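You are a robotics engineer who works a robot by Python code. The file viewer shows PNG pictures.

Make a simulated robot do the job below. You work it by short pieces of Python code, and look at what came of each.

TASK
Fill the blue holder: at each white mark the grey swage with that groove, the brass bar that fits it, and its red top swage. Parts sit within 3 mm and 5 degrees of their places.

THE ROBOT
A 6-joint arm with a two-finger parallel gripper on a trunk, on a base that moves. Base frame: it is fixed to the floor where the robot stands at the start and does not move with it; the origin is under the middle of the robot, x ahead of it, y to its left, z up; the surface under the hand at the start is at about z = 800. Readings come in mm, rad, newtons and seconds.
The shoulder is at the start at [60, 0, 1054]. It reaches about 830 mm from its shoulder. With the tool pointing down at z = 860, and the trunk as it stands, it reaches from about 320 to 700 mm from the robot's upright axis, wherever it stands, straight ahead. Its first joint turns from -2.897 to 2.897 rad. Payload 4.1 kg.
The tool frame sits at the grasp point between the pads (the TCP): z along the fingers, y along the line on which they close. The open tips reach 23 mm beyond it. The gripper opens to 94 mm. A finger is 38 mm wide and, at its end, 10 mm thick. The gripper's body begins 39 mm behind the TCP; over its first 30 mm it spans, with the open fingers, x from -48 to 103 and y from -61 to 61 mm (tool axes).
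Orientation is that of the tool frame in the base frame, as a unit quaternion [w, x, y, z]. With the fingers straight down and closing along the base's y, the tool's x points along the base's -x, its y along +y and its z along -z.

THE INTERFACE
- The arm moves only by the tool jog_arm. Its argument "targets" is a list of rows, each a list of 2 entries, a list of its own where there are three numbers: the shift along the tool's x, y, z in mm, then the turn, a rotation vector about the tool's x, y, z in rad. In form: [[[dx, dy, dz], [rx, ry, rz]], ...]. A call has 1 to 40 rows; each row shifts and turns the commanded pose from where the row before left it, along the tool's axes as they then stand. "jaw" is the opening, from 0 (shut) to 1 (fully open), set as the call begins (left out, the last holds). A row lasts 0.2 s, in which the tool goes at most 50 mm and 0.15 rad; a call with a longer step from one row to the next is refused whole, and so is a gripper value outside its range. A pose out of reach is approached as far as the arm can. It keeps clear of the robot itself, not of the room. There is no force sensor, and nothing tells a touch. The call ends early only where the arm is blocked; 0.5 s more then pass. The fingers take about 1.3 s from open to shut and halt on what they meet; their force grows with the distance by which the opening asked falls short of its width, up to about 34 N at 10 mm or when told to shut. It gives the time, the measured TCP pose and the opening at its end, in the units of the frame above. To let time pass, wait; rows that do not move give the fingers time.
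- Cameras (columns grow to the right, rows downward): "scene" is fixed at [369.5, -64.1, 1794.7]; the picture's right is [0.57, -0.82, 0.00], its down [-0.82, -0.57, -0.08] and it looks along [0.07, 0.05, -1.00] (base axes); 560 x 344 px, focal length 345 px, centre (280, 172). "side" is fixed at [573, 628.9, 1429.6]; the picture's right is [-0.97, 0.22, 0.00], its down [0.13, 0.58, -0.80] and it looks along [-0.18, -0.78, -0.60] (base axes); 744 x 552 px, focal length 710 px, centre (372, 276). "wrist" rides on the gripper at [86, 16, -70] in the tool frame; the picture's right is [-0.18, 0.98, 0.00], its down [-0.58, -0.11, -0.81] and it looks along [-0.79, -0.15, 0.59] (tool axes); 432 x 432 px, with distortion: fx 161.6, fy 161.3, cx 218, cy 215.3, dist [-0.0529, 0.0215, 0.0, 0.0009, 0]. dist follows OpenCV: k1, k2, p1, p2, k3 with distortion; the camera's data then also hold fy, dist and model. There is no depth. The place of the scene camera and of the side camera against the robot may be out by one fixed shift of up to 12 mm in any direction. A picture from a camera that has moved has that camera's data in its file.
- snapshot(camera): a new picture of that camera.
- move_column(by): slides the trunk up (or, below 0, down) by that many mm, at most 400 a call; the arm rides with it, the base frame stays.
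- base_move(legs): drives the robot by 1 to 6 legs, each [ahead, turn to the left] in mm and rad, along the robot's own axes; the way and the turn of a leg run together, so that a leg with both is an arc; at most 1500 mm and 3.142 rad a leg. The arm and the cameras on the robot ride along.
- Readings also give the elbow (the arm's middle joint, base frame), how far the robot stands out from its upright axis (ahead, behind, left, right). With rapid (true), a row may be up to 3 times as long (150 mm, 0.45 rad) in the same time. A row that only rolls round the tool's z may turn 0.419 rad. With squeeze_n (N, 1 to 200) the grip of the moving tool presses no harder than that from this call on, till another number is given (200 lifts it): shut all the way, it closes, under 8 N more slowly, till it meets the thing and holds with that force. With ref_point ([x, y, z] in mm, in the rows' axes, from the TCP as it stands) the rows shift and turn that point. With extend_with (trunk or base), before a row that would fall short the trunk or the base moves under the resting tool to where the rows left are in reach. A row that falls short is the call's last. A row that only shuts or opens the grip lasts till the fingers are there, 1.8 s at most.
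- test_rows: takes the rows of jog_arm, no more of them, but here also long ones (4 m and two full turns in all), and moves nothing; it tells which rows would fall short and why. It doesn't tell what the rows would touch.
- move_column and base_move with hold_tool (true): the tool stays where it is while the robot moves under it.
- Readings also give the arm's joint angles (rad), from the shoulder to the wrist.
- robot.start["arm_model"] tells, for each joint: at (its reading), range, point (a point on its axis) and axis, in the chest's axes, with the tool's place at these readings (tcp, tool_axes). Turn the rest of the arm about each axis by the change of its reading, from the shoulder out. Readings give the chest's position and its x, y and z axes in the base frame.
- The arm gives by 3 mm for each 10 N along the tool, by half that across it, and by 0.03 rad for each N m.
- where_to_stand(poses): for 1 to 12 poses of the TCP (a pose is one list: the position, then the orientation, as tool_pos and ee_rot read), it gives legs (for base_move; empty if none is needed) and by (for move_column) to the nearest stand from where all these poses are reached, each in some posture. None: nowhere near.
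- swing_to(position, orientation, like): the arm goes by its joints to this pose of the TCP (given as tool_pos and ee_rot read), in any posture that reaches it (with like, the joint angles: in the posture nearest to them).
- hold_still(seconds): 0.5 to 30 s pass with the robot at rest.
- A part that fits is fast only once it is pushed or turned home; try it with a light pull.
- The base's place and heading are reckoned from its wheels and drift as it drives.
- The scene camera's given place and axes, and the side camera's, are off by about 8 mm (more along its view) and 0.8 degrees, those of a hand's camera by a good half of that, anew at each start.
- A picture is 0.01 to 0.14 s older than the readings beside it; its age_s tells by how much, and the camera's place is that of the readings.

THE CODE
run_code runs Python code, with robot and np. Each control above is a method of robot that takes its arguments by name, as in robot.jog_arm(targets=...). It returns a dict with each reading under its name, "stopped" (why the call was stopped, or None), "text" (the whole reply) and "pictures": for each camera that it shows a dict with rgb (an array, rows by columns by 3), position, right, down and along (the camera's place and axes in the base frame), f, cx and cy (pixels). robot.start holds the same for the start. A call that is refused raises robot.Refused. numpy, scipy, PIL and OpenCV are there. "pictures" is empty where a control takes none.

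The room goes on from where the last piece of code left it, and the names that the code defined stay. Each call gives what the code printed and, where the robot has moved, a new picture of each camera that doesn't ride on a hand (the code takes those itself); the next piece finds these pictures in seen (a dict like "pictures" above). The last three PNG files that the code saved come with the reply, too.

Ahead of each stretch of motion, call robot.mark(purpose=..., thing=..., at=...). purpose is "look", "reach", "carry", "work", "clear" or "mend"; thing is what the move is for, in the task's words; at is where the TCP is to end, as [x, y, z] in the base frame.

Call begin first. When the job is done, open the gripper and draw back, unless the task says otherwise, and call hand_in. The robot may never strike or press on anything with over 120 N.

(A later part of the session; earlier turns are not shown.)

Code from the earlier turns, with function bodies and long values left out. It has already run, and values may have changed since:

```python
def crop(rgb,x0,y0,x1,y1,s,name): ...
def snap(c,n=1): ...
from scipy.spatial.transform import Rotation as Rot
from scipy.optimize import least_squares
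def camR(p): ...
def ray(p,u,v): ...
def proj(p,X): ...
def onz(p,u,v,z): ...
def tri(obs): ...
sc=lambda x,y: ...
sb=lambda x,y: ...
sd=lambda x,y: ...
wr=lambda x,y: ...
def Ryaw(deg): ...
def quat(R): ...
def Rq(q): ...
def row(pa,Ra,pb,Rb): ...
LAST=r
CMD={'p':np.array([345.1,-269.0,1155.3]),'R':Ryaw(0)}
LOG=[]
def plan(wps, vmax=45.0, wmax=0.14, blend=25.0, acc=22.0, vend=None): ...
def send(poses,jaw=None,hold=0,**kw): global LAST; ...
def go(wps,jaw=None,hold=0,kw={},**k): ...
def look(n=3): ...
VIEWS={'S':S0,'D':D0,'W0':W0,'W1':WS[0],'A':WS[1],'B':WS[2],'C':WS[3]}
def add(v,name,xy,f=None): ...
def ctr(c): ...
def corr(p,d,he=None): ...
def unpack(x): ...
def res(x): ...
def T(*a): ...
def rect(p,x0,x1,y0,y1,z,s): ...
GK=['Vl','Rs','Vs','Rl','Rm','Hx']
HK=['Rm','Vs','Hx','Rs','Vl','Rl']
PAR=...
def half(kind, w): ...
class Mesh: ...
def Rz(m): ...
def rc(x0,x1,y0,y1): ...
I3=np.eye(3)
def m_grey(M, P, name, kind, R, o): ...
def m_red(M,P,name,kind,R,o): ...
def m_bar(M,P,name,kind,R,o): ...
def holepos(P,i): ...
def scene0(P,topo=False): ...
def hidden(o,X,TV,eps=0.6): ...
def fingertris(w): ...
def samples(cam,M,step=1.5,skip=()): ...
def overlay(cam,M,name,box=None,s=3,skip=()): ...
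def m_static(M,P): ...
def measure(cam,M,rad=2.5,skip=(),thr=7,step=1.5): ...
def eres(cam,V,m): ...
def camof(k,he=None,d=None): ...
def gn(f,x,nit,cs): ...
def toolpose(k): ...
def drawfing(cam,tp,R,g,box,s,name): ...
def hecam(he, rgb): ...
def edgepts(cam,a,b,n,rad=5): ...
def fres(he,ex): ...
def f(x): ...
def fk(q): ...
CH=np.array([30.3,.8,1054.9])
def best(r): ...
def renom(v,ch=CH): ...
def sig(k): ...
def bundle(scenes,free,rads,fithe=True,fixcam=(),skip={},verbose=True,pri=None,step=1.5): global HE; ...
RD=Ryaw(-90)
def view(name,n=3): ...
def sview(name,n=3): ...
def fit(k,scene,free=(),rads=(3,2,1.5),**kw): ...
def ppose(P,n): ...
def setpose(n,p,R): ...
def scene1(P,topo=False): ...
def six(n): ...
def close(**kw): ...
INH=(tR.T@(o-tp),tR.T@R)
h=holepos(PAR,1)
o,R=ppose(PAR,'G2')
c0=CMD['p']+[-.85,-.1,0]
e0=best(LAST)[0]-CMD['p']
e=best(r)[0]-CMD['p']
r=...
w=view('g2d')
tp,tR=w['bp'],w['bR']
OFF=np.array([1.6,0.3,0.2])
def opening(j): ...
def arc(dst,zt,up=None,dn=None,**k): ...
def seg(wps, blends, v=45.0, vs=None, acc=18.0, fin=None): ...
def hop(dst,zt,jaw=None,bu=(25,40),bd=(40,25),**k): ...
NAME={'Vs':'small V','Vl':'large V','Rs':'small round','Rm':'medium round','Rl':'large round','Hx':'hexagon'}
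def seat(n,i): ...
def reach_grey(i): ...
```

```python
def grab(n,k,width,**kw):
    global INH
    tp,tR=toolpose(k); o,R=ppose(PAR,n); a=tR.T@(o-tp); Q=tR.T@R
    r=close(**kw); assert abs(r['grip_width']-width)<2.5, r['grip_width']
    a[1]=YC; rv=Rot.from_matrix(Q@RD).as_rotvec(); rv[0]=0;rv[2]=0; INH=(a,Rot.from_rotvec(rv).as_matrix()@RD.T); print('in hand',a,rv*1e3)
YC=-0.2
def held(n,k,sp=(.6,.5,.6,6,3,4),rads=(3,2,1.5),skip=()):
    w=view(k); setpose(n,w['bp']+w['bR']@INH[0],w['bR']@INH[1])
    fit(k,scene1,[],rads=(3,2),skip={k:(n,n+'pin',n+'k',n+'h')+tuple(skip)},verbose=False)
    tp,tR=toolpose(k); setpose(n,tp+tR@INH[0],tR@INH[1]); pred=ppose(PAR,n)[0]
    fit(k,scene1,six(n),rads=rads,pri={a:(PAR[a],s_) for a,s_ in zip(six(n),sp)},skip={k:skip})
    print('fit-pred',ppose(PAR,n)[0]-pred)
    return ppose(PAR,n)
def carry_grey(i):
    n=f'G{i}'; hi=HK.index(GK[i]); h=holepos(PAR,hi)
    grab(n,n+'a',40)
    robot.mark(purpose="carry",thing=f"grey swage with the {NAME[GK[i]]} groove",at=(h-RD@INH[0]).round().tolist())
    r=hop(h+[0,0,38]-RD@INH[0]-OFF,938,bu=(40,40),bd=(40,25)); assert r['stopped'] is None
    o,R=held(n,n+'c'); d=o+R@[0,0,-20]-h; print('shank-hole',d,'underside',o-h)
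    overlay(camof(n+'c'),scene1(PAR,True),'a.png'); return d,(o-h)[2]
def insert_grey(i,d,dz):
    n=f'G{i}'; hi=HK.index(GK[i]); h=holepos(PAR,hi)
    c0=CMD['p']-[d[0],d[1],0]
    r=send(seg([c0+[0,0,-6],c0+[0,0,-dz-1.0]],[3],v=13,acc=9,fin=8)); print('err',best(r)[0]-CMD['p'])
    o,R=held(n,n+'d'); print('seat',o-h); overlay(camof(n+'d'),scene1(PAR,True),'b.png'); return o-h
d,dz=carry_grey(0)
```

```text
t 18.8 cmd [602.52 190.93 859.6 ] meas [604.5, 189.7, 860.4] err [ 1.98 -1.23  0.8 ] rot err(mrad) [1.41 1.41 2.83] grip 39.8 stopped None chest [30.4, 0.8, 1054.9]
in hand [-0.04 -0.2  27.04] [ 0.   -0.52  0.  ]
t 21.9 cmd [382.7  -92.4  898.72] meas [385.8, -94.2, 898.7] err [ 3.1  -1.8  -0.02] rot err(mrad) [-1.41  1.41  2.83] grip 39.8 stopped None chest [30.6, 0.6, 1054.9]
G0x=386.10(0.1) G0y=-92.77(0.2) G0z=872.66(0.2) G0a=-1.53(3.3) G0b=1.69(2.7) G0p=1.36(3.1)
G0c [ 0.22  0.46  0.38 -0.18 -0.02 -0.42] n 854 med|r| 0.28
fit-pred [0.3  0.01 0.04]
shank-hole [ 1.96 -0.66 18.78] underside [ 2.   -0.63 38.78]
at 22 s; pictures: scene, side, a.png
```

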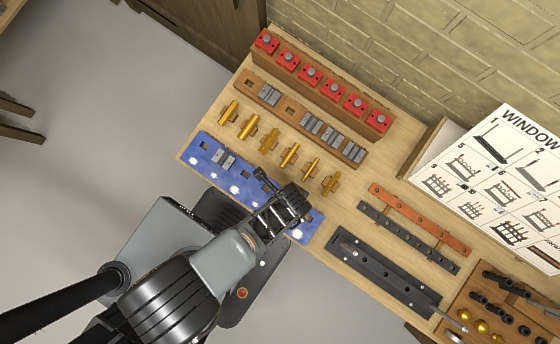

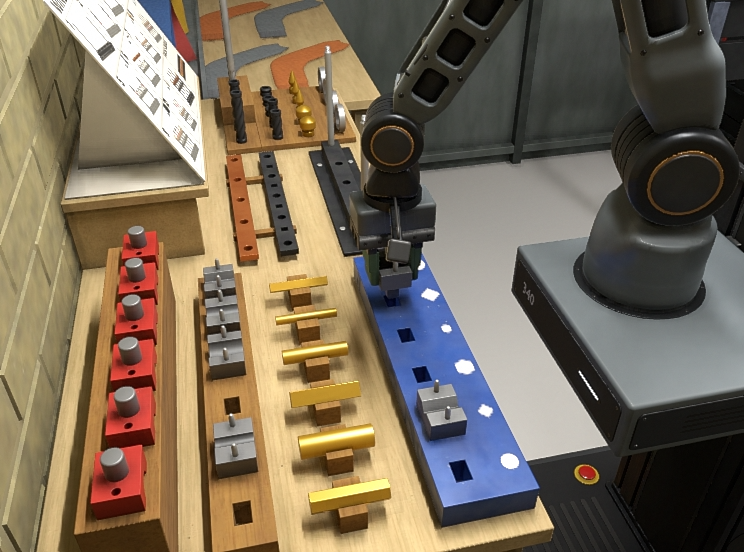

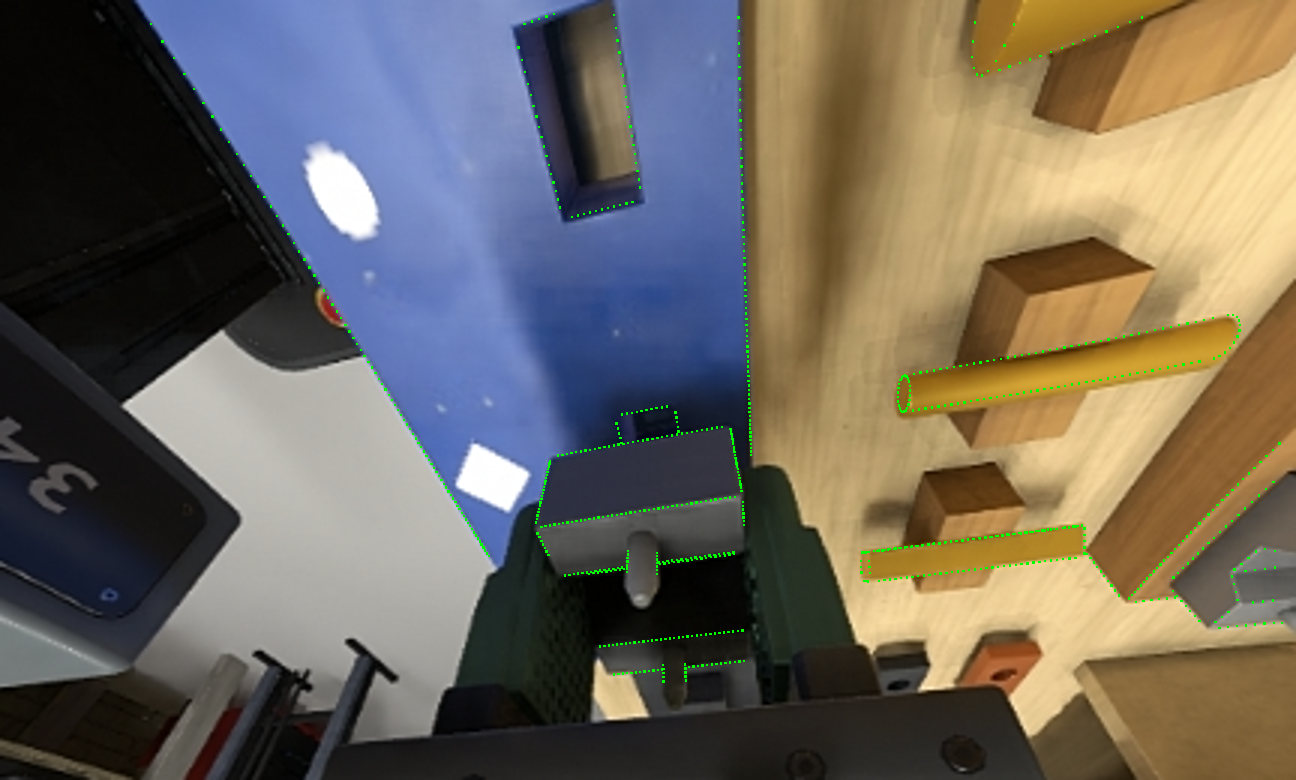

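```python
s_=insert_grey(0,d*.8,dz)
```

```text
t 23.2 cmd [381.13 -91.87 858.95] meas [383.3, -94.0, 861.2] err [ 2.17 -2.13  2.25] rot err(mrad) [ 1.41 -4.24 -1.41] grip 39.8 stopped None chest [30.7, 0.7, 1055.0]
err [ 2.11 -1.05  2.39]
G0x=383.61(0.1) G0y=-92.78(0.2) G0z=834.22(0.2) G0a=-3.50(3.2) G0b=-3.33(2.7) G0p=0.26(3.1)
G0d [ 0.22  0.32 -0.01 -0.34 -0.31 -0.18] n 764 med|r| 0.28
fit-pred [ 0.31 -0.17  0.  ]
seat [-0.49 -0.64  0.33]
at 23 s; pictures: scene, side, b.png
```

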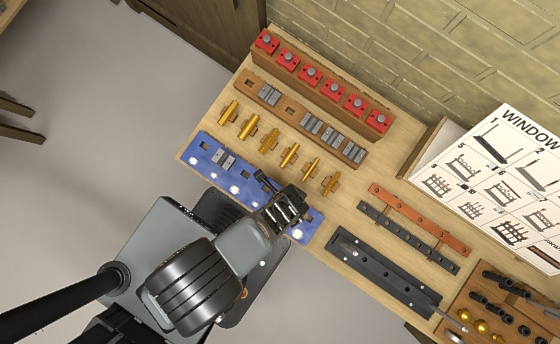

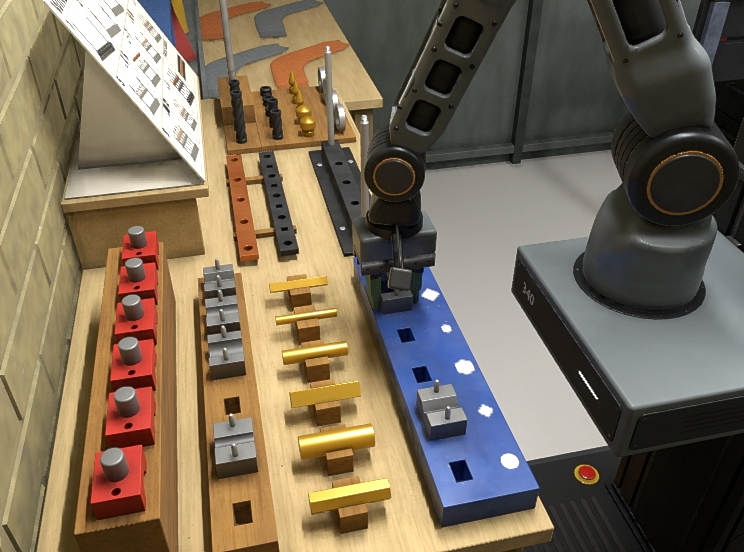

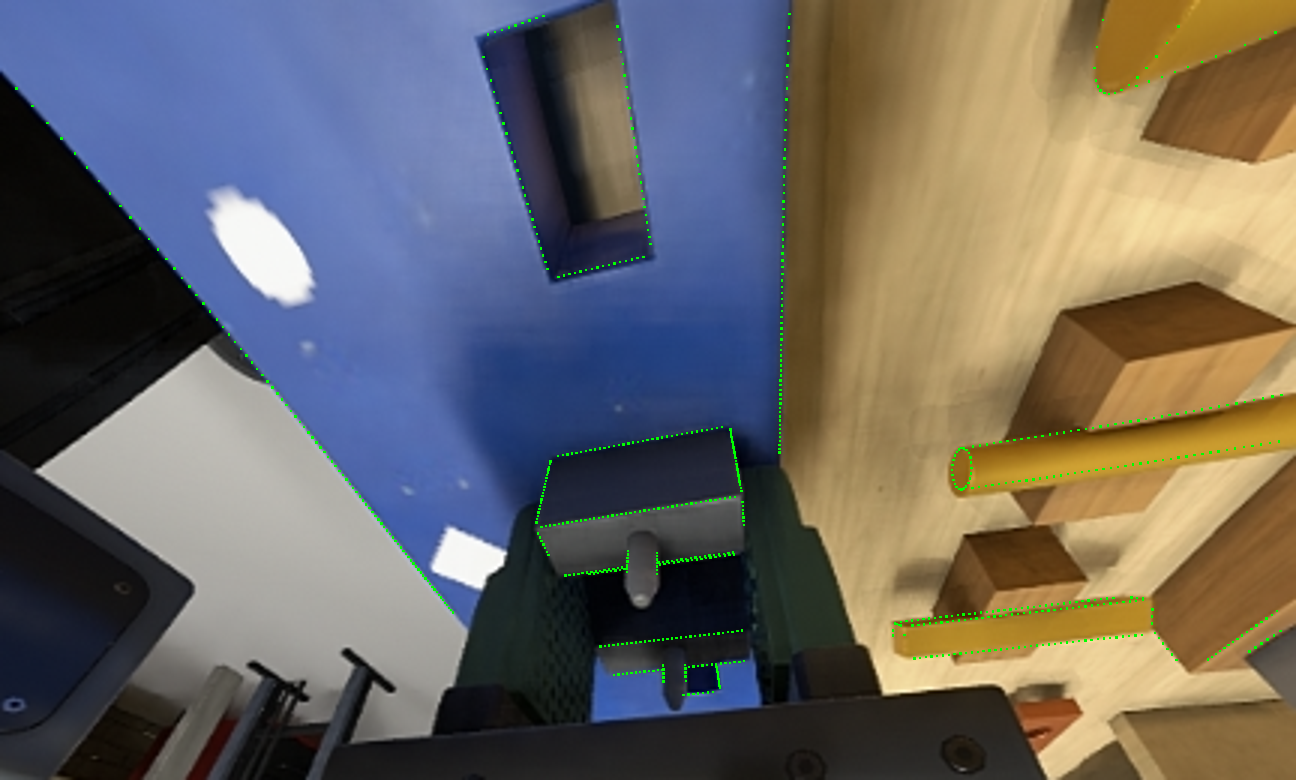

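```python
def upd(k,g=.5):
    global OFF
    e=toolpose(k)[0]-VIEWS[k]['cmd'][0]; OFF=(1-g)*OFF+g*e; print('err',e,'OFF',OFF)
def release_grey(i):
    n=f'G{i}'; o,R=ppose(PAR,n)
    robot.mark(purpose="clear",thing=f"grey swage with the {NAME[GK[i]]} groove",at=(CMD['p']+[0,0,40]).round().tolist())
    opening(0.62); setpose(n,np.r_[o[:2],PAR['hz']],Rz(PAR[n+'p']))
upd('G0a'); upd('G0c')
release_grey(0); reach_grey(4); upd('G4a')
import shutil; shutil.copy('a.png','c.png')
e=toolpose('G4a')[0]-ppose(PAR,'G4')[0]; assert abs(e[0])<2 and abs(e[1])<3 and 25<e[2]<29
d,dz=carry_grey(4); upd('G4c')
```

```text
err [1.97 0.16 0.44] OFF [1.79 0.23 0.32]
err [ 3.34 -0.38  0.91] OFF [ 2.56 -0.08  0.62]
t 24.6 cmd [381.13 -91.87 858.95] meas [381.2, -93.1, 859.3] err [ 0.07 -1.23  0.35] rot err(mrad) [ 2.83 -2.83 -1.41] grip 58.1 stopped None chest [30.3, 0.7, 1054.9]
t 27.1 cmd [601.37 -92.43 859.19] meas [603.2, -93.3, 857.5] err [ 1.83 -0.87 -1.69] rot err(mrad) [ 2.83 -2.83 -1.41] grip 58.1 stopped None chest [30.4, 0.7, 1054.9]
G4x=603.87(0.1) G4y=-92.55(0.1) G4p=-1.64(3.6)
G4a [-0.03  0.11 -0.7  -0.4   2.23  0.13] n 1101 med|r| 0.27
tool-grasp [-0.1   0.22 24.46]
err [ 2.39  0.11 -1.73] OFF [ 2.48  0.01 -0.56]
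Traceback (most recent call last):
  File "code23", line 12, in <module>
    e=toolpose('G4a')[0]-ppose(PAR,'G4')[0]; assert abs(e[0])<2 and abs(e[1])<3 and 25<e[2]<29
                                                    ^^^^^^^^^^^^^^^^^^^^^^^^^^^^^^^^^^^^^^^^^^
AssertionError
at 27 s; pictures: scene, side, a.png, c.png
```

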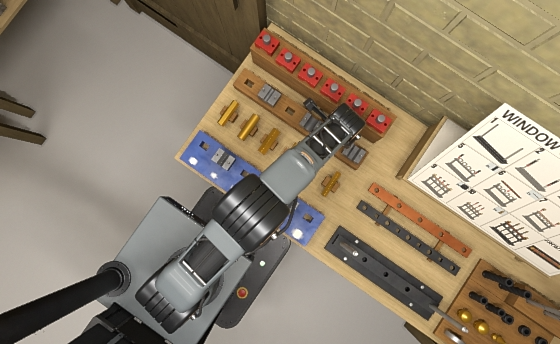

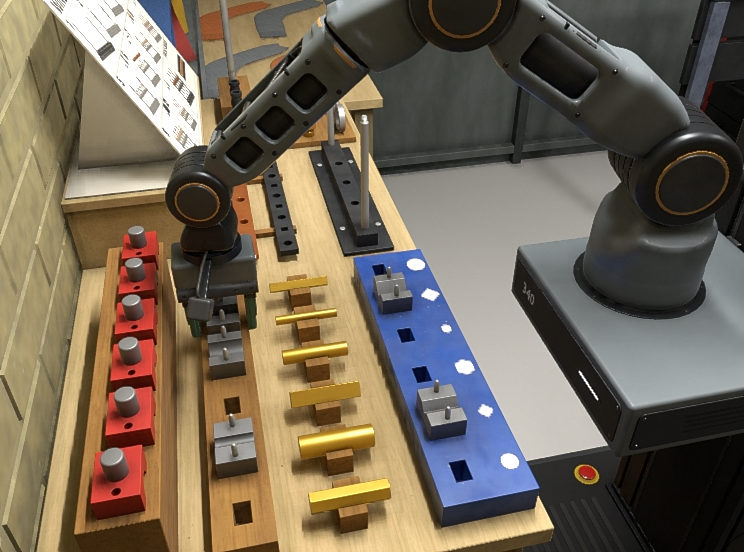

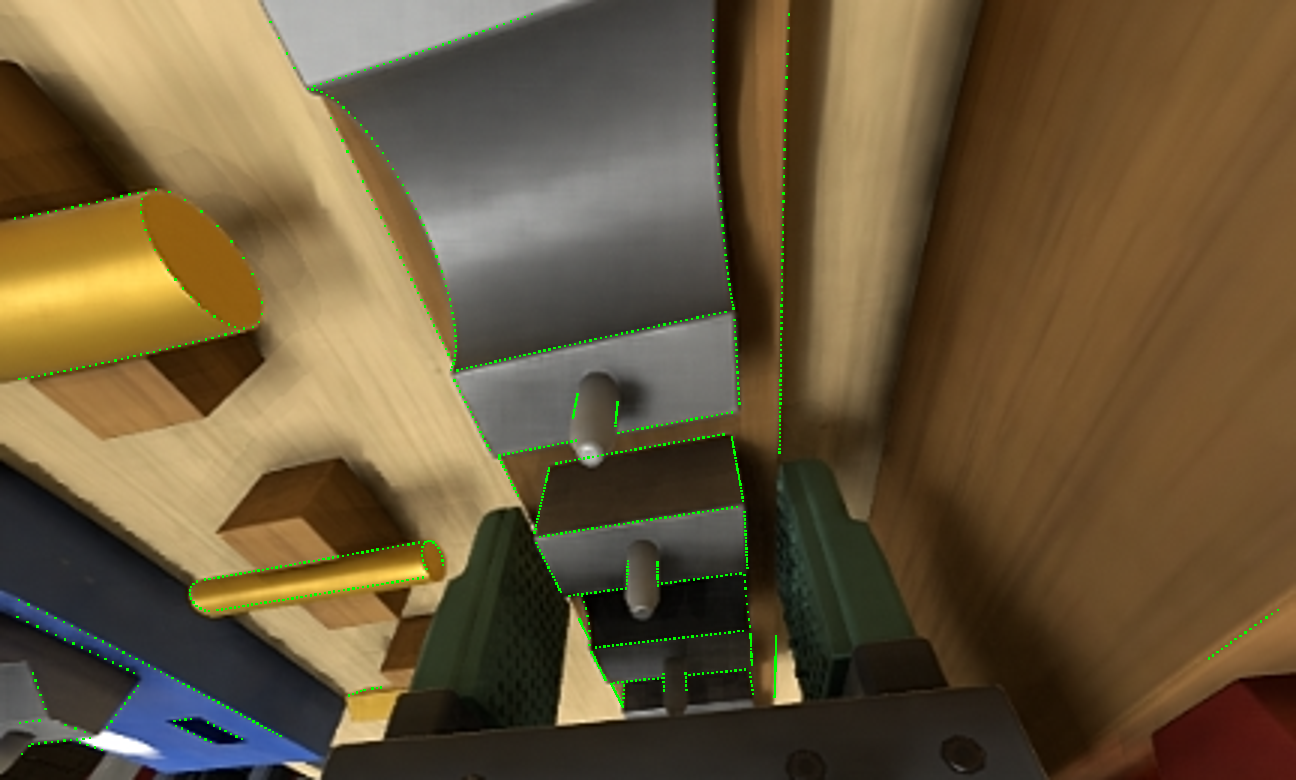

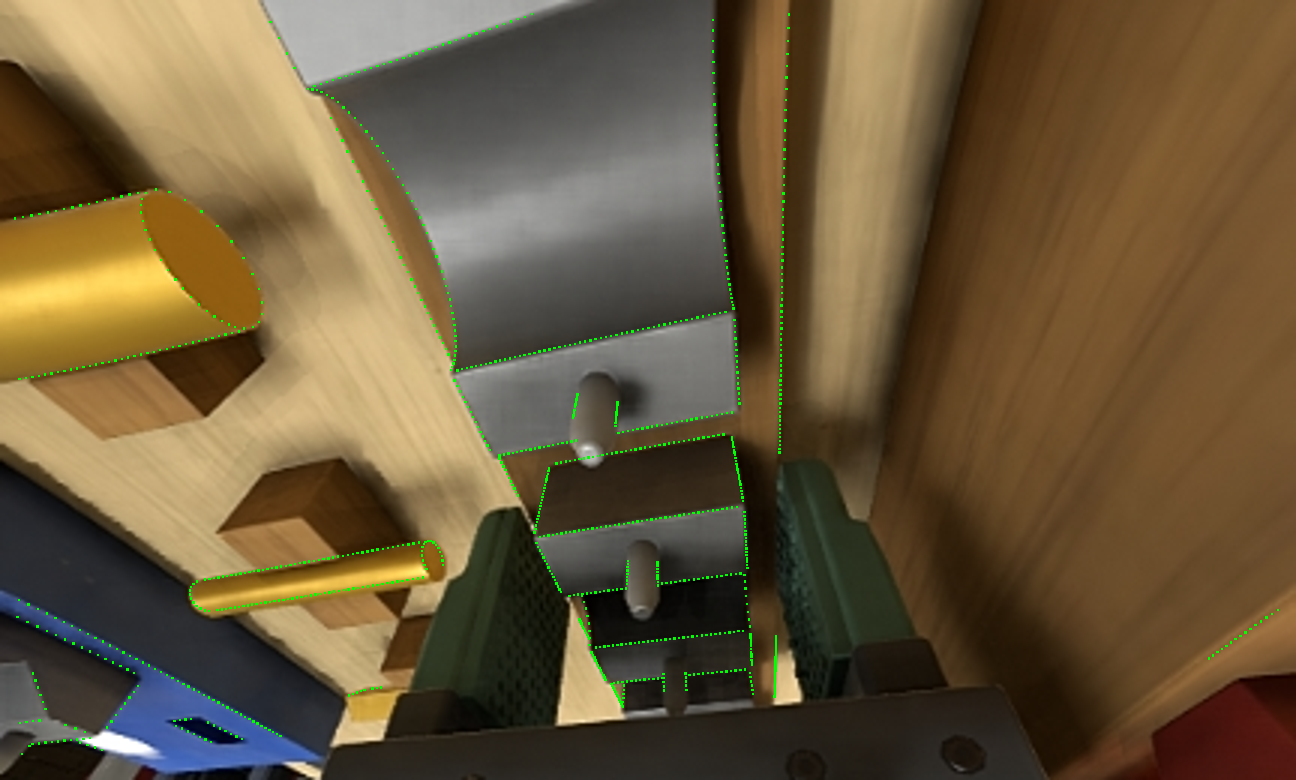

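```python
OFF=np.array([2.4,0.,0.])
d,dz=carry_grey(4); upd('G4c')
def ik(p,R,q0):
    idx=[0,1,3,4,5,6]
    def f(x):
        q=np.array(q0,float);q[idx]=x; a,Q=fk(q); return np.r_[a+CH-p,Rot.from_matrix(Q@R.T).as_rotvec()*300]
    q=np.array(q0,float); q[idx]=least_squares(f,q[idx]).x; return q
for p,R,r in LOG: print(p,'dq',(np.array(r['joint angles'])-ik(p+[1.5,0.5,0],R,r['joint angles']))[[0,1,3,4,5,6]]*1e3,'fk err',fk(r['joint angles'])[0]+CH-p)
```

```text
t 28.4 cmd [601.37 -92.43 859.19] meas [603.0, -93.0, 857.6] err [ 1.63 -0.57 -1.59] rot err(mrad) [ 2.83 -2.83 -1.41] grip 40.1 stopped None chest [30.3, 0.7, 1054.9]
in hand [-0.22 -0.2  24.46] [0.   0.14 0.  ]
t 31.5 cmd [382.11 191.65 896.34] meas [384.8, 191.3, 896.9] err [ 2.69 -0.35  0.56] rot err(mrad) [ 0.   -2.83 -1.41] grip 40.1 stopped None chest [30.5, 1.0, 1054.9]
G4x=385.08(0.2) G4y=192.15(0.2) G4z=872.36(0.2) G4a=-4.47(3.2) G4b=-1.88(2.7) G4p=-0.83(3.0)
G4c [ 0.26  0.59  0.08  0.24 -0.44  0.03] n 877 med|r| 0.21
fit-pred [ 0.31 -0.1  -0.09]
shank-hole [ 0.81  0.64 18.48] underside [ 0.77  0.73 38.48]
err [2.8  0.85 0.58] OFF [2.6  0.42 0.29]
[ 470.  -10. 1010.] dq [-2.99 -0.26 -2.02  2.04  6.83 -2.57] fk err [1.04 1.94 0.69]
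[540.  25. 975.] dq [-3.25  0.27 -4.34 -2.96  6.62  7.65] fk err [1.77 1.57 1.15]
[594.  48. 930.] dq [ 0.2   3.08 -5.65  5.04  4.11 -5.03] fk err [2.31 1.19 0.08]
[602.44  48.26 859.3 ] dq [ 2.16  2.67 -6.38  7.04  6.25 -8.98] fk err [2.35 0.36 0.32]
[602.44  48.26 859.3 ] dq [ 0.16  0.67 -3.38  0.04  1.25 -1.98] fk err [2.45 0.51 0.55]
[383.14 118.77 908.48] dq [-1.28 -2.79 -1.02 -1.95  2.36  1.47] fk err [1.83 0.87 1.1 ]
[382.29 118.67 877.48] dq [-2.57 -1.55 -1.06 -2.95  0.15  2.76] fk err [1.96 1.32 0.68]
[382.29 118.67 858.88] dq [-0.57 -3.42 -0.03  0.05  4.    0.76] fk err [1.41 0.66 1.09]
[382.29 118.67 858.88] dq [-0.57 -3.42 -0.03  0.05  2.    0.76] fk err [1.74 0.79 1.09]
[602.52 190.93 859.6 ] dq [ 1.39  0.57 -4.45  0.04  5.43 -1.21] fk err [ 2.27 -0.02  0.95]
[602.52 190.93 859.6 ] dq [-0.61  0.57 -5.45  0.04  7.43 -1.21] fk err [1.9  1.01 1.23]
[382.7  -92.4  898.72] dq [-0.47  0.72 -6.67 -1.95  7.5  -0.35] fk err [2.98 0.   1.11]
[381.13 -91.87 858.95] dq [ 1.64 -7.92  0.2   0.06  6.27 -3.45] fk err [ 1.67 -0.08  2.4 ]
[381.13 -91.87 858.95] dq [ 1.64 -5.92  3.2   0.06  1.27 -3.45] fk err [0.79 0.2  1.29]
[601.37 -92.43 859.19] dq [-0.9   4.39 -6.06  0.04 -0.78  1.08] fk err [ 3.16  0.68 -0.66]
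[601.37 -92.43 859.19] dq [-0.9   3.39 -6.06  0.04 -0.78  1.08] fk err [ 3.35  0.65 -0.14]
[382.11 191.65 896.34] dq [ 0.11  0.42 -3.76 -2.95  3.89  3.07] fk err [2.43 0.72 0.65]
at 32 s; pictures: scene, side, a.png
```

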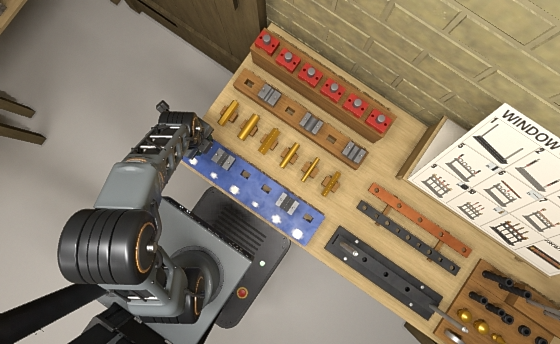

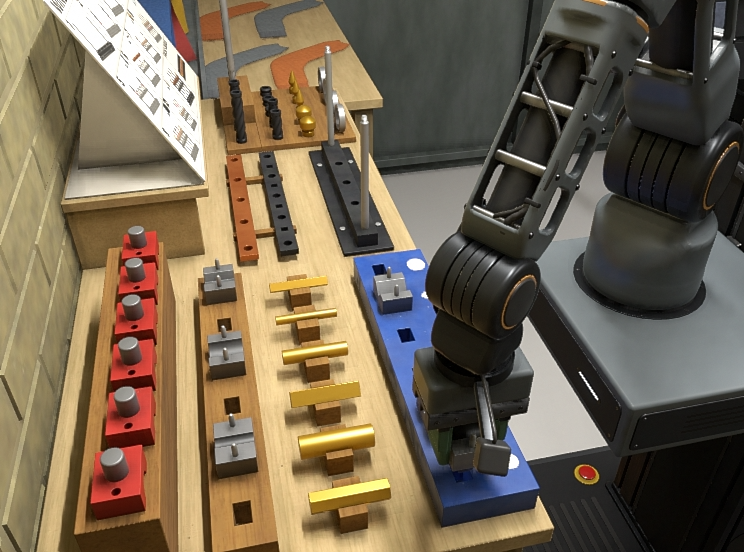

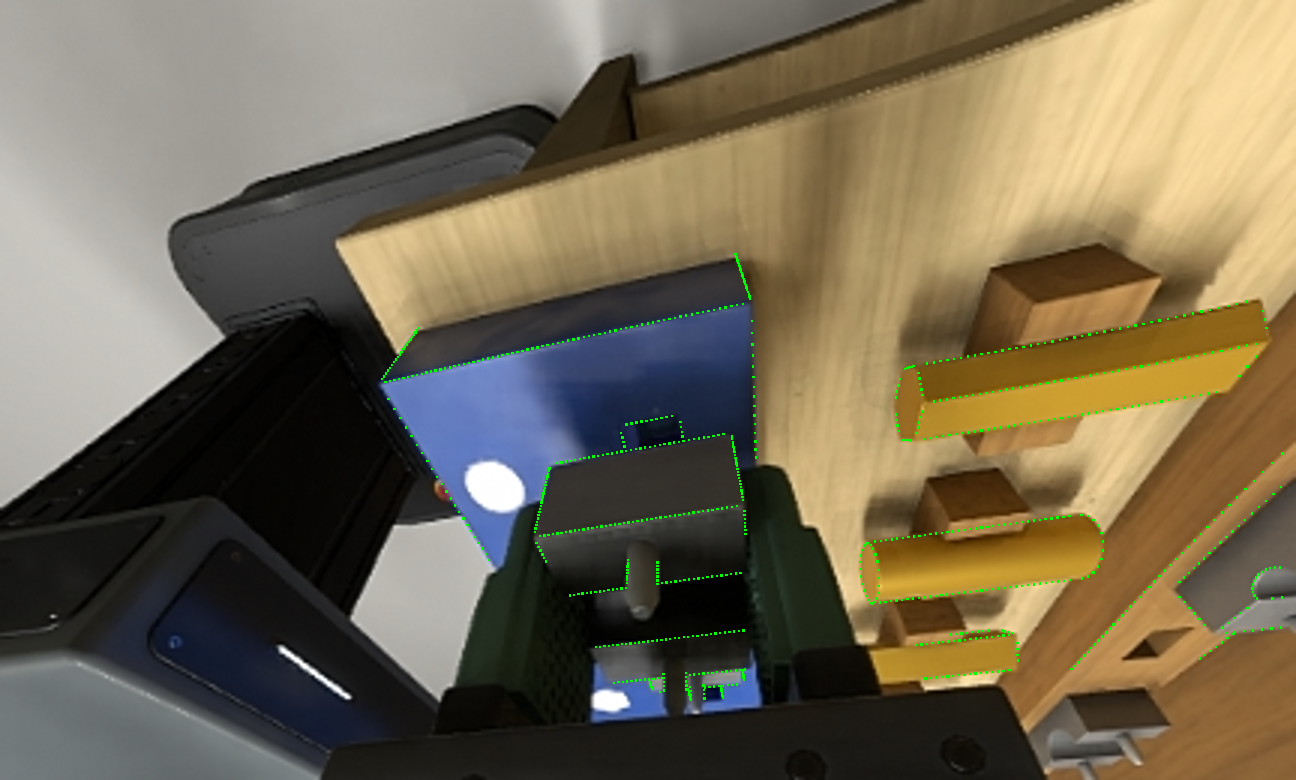

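```python
YC=0.1
def reach_grey(i):
    n=f'G{i}'; g=ppose(PAR,n)[0]+[0,0,27.5]
    robot.mark(purpose="reach",thing=f"grey swage with the {NAME[GK[i]]} groove",at=g.round().tolist())
    r=hop(g-OFF,925); assert r['stopped'] is None
    view(n+'a'); fit(n+'a',scene1,[n+'x',n+'y',n+'p']); e=toolpose(n+'a')[0]-ppose(PAR,n)[0]; print('tool-grasp',e)
    overlay(camof(n+'a'),scene1(PAR,True),'c.png'); upd(n+'a',.3)
    assert abs(e[0])<2 and abs(e[1])<3 and 24<e[2]<30.5
def okseat(s_): assert abs(s_[2])<1.2 and np.hypot(*s_[:2])<1.6, s_
s_=insert_grey(4,d*[.5,.8,1],dz-.4); okseat(s_)
release_grey(4); reach_grey(1)
d,dz=carry_grey(1); upd('G1c',.3)
```

```text
t 32.8 cmd [381.71 191.14 857.26] meas [384.3, 190.6, 857.8] err [ 2.59 -0.54  0.54] rot err(mrad) [ 2.83 -2.83 -1.41] grip 40.1 stopped None chest [30.3, 0.8, 1055.0]
err [2.72 0.05 1.07]
G4x=384.60(0.2) G4y=191.12(0.2) G4z=833.87(0.2) G4a=-4.96(3.3) G4b=-1.74(2.7) G4p=-0.55(3.3)
G4d [-0.    0.46  0.2  -0.13  0.07  0.42] n 694 med|r| 0.2
fit-pred [ 0.32 -0.15 -0.05]
seat [ 0.29 -0.31 -0.01]
t 33.6 cmd [381.71 191.14 857.26] meas [383.3, 191.1, 856.9] err [ 1.59 -0.04 -0.36] rot err(mrad) [-0.    2.83 -0.  ] grip 58.1 stopped None chest [30.3, 0.8, 1054.9]
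t 36.3 cmd [601.5  119.98 860.21] meas [603.6, 118.5, 861.4] err [ 2.1  -1.48  1.19] rot err(mrad) [-1.41  1.41 -0.  ] grip 58.1 stopped None chest [30.3, 0.8, 1054.9]
G1x=604.06(0.1) G1y=119.97(0.1) G1p=-1.60(3.2)
G1a [-0.02  0.22 -0.49  0.68  0.56  0.14] n 800 med|r| 0.21
tool-grasp [-0.14 -0.85 28.12]
err [ 2.41 -0.86  0.91] OFF [2.54 0.04 0.48]
t 37.5 cmd [601.5  119.98 860.21] meas [603.6, 118.7, 861.2] err [ 2.1  -1.28  0.99] rot err(mrad) [-1.41  1.41 -0.  ] grip 40.0 stopped None chest [30.3, 0.8, 1054.9]
in hand [ 0.86  0.1  28.12] [0.   0.29 0.  ]
t 40.1 cmd [381.51 -22.15 899.53] meas [382.8, -21.5, 902.1] err [1.29 0.65 2.57] rot err(mrad) [-1.41  1.41 -0.  ] grip 40.0 stopped None chest [30.6, 0.8, 1054.9]
G1x=383.46(0.1) G1y=-20.67(0.2) G1z=873.78(0.2) G1a=-2.63(3.2) G1b=1.03(2.7) G1p=-0.94(3.0)
G1c [ 0.6   0.07  0.05 -0.09 -0.46 -0.48] n 929 med|r| 0.23
fit-pred [ 0.02 -0.08  0.43]
shank-hole [-0.71  0.53 19.9 ] underside [-0.69  0.58 39.9 ]
err [1.87 0.59 1.94] OFF [2.34 0.2  0.91]
at 40 s; pictures: scene, side, b.png, c.png, a.png
```

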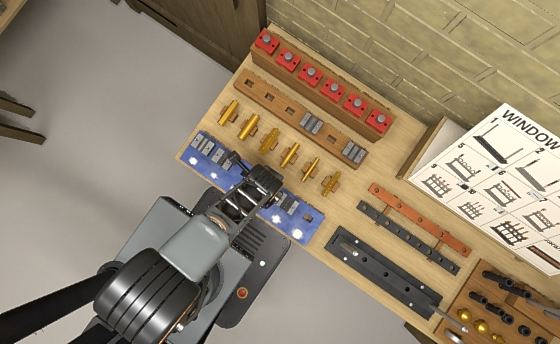

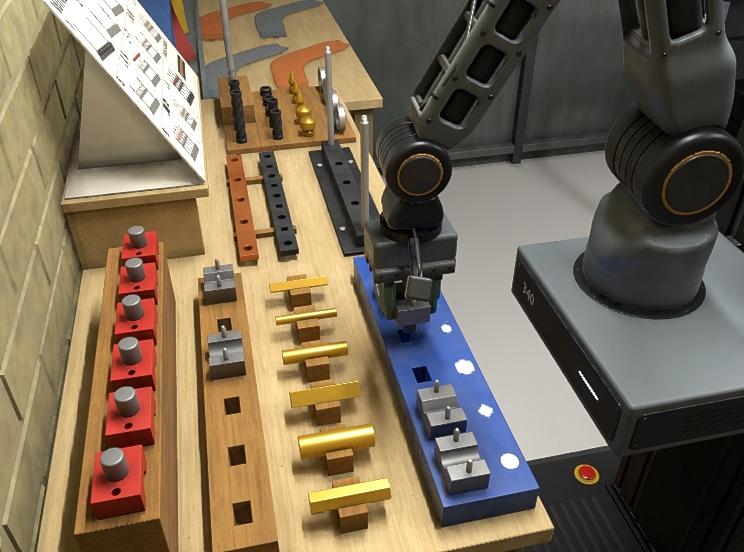

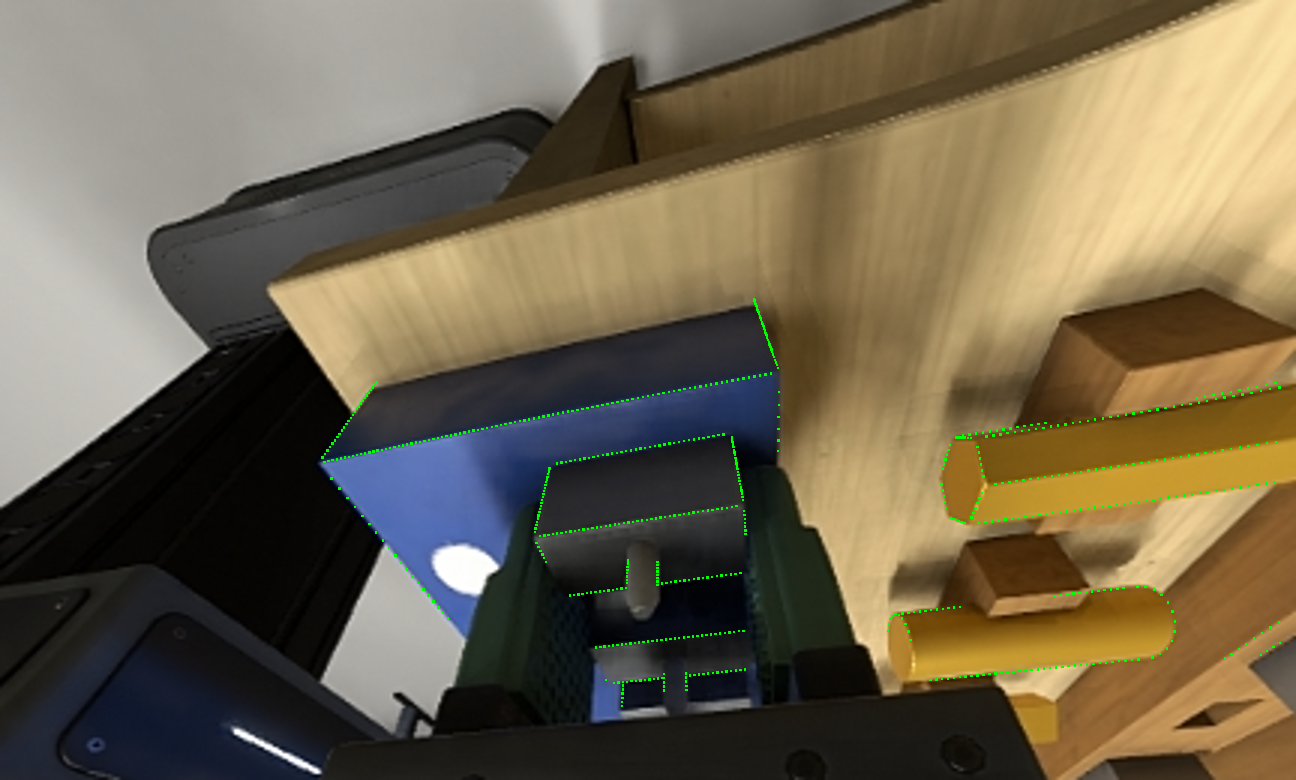

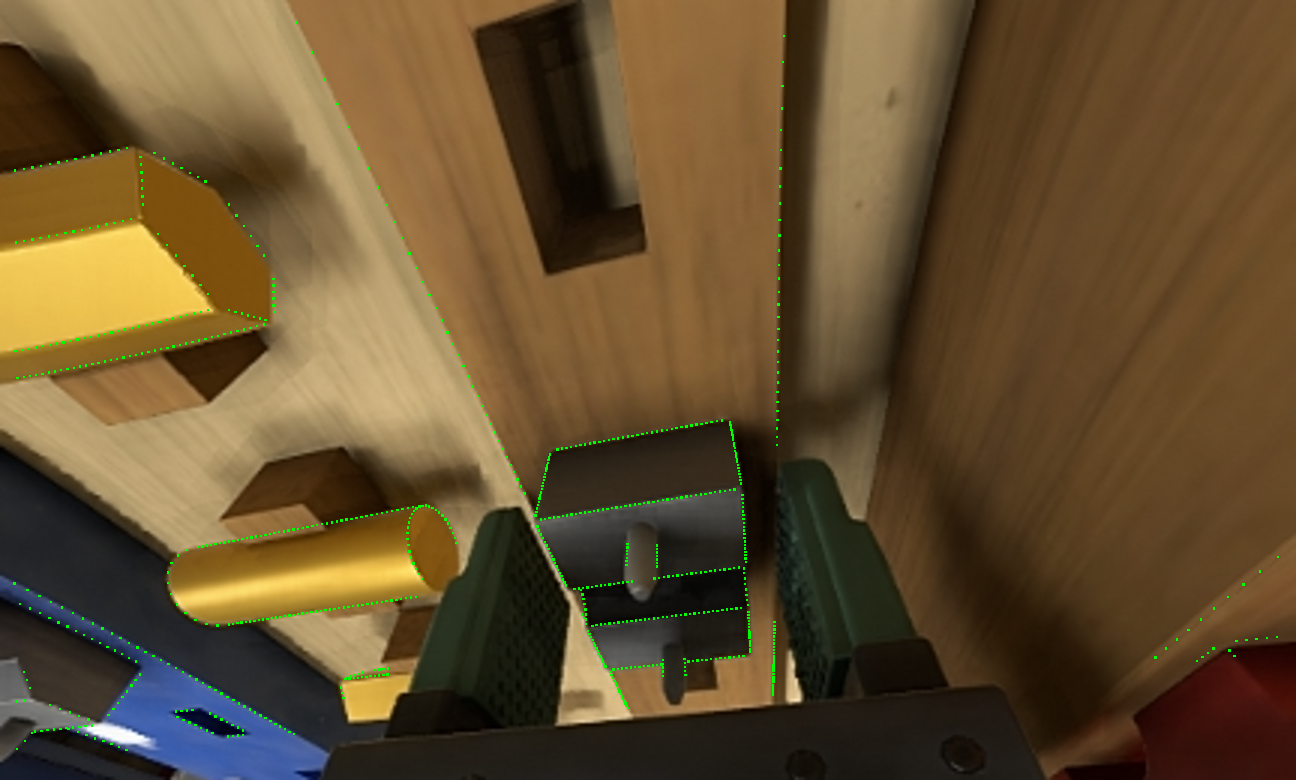

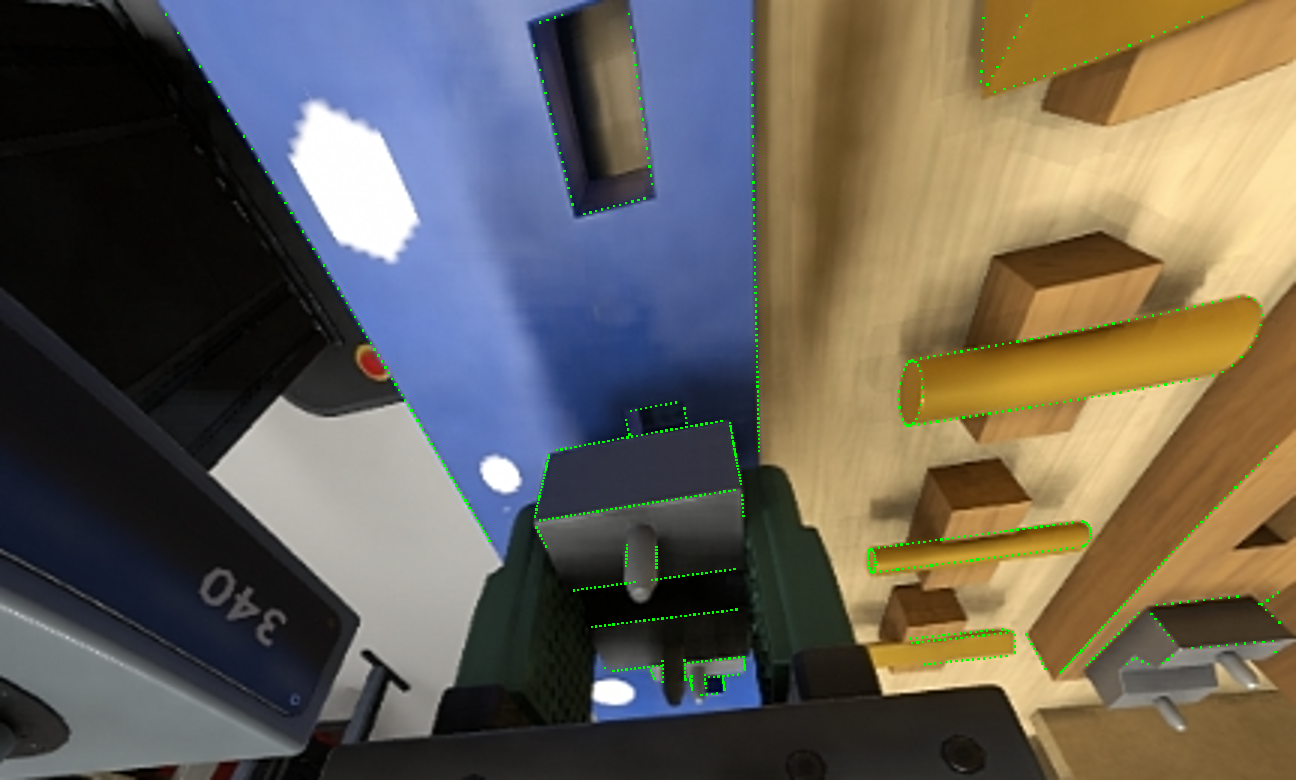

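```python
OM=np.array([2.3,0.3,0.7])
def eff(k,d,dz):
    e=toolpose(k)[0]-VIEWS[k]['cmd'][0]-OM; return d-.5*e,dz-.5*e[2]
de,dze=eff('G1c',d,dz); s_=insert_grey(1,de,dze-.3); okseat(s_)
release_grey(1); OFF=OM.copy(); reach_grey(3)
OFF=OM.copy(); d,dz=carry_grey(3); upd('G3c',.3)
```

```text
t 41.3 cmd [382.01 -22.53 859.54] meas [383.5, -24.4, 860.5] err [ 1.49 -1.87  0.96] rot err(mrad) [-1.41  1.41 -0.  ] grip 40.0 stopped None chest [30.2, 0.8, 1055.0]
err [ 1.6  -0.87  1.63]
G1x=383.88(0.1) G1y=-22.14(0.2) G1z=833.89(0.2) G1a=-5.50(3.3) G1b=0.01(2.7) G1p=0.74(3.2)
G1d [0.16 0.35 0.38 0.01 0.45 0.21] n 721 med|r| 0.23
fit-pred [ 0.03 -0.18  0.48]
seat [-0.28 -0.89  0.01]
t 42.3 cmd [382.01 -22.53 859.54] meas [382.5, -23.5, 860.1] err [ 0.49 -0.97  0.56] rot err(mrad) [-1.41  1.41 -0.  ] grip 58.2 stopped None chest [30.3, 0.8, 1054.9]
t 45.0 cmd [601.67 -21.77 859.8 ] meas [602.0, -24.2, 859.9] err [ 0.33 -2.43  0.1 ] rot err(mrad) [-1.41  1.41 -0.  ] grip 58.2 stopped None chest [30.2, 0.8, 1054.9]
G3x=603.91(0.1) G3y=-21.72(0.1) G3p=-1.74(3.3)
G3a [-0.14  0.76 -0.38  0.4   0.04  0.39] n 937 med|r| 0.23
tool-grasp [-1.39 -0.48 26.63]
err [ 0.85 -0.43 -0.17] OFF [1.86 0.08 0.44]
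t 46.1 cmd [601.67 -21.77 859.8 ] meas [603.2, -22.7, 860.0] err [ 1.53 -0.93  0.2 ] rot err(mrad) [ 0.   -5.66 -0.  ] grip 39.9 stopped None chest [30.6, 0.7, 1054.9]
in hand [ 0.49  0.1  26.63] [0.   0.61 0.  ]
t 48.6 cmd [ 381.65 -163.83  897.81] meas [383.0, -164.8, 897.5] err [ 1.35 -0.97 -0.31] rot err(mrad) [-2.83 -2.83 -1.41] grip 39.9 stopped None chest [30.4, 0.6, 1054.9]
G3x=383.45(0.1) G3y=-163.56(0.2) G3z=871.34(0.2) G3a=-2.29(3.2) G3b=-2.21(2.7) G3p=-0.03(3.0)
G3c [ 0.27  0.12  0.17  0.06 -0.78  0.58] n 759 med|r| 0.21
fit-pred [-0.02  0.34  0.17]
shank-hole [-0.56 -0.57 17.46] underside [-0.6  -0.53 37.46]
err [ 1.66 -0.52 -0.01] OFF [2.11 0.05 0.49]
at 49 s; pictures: scene, side, b.png, c.png, a.png
```

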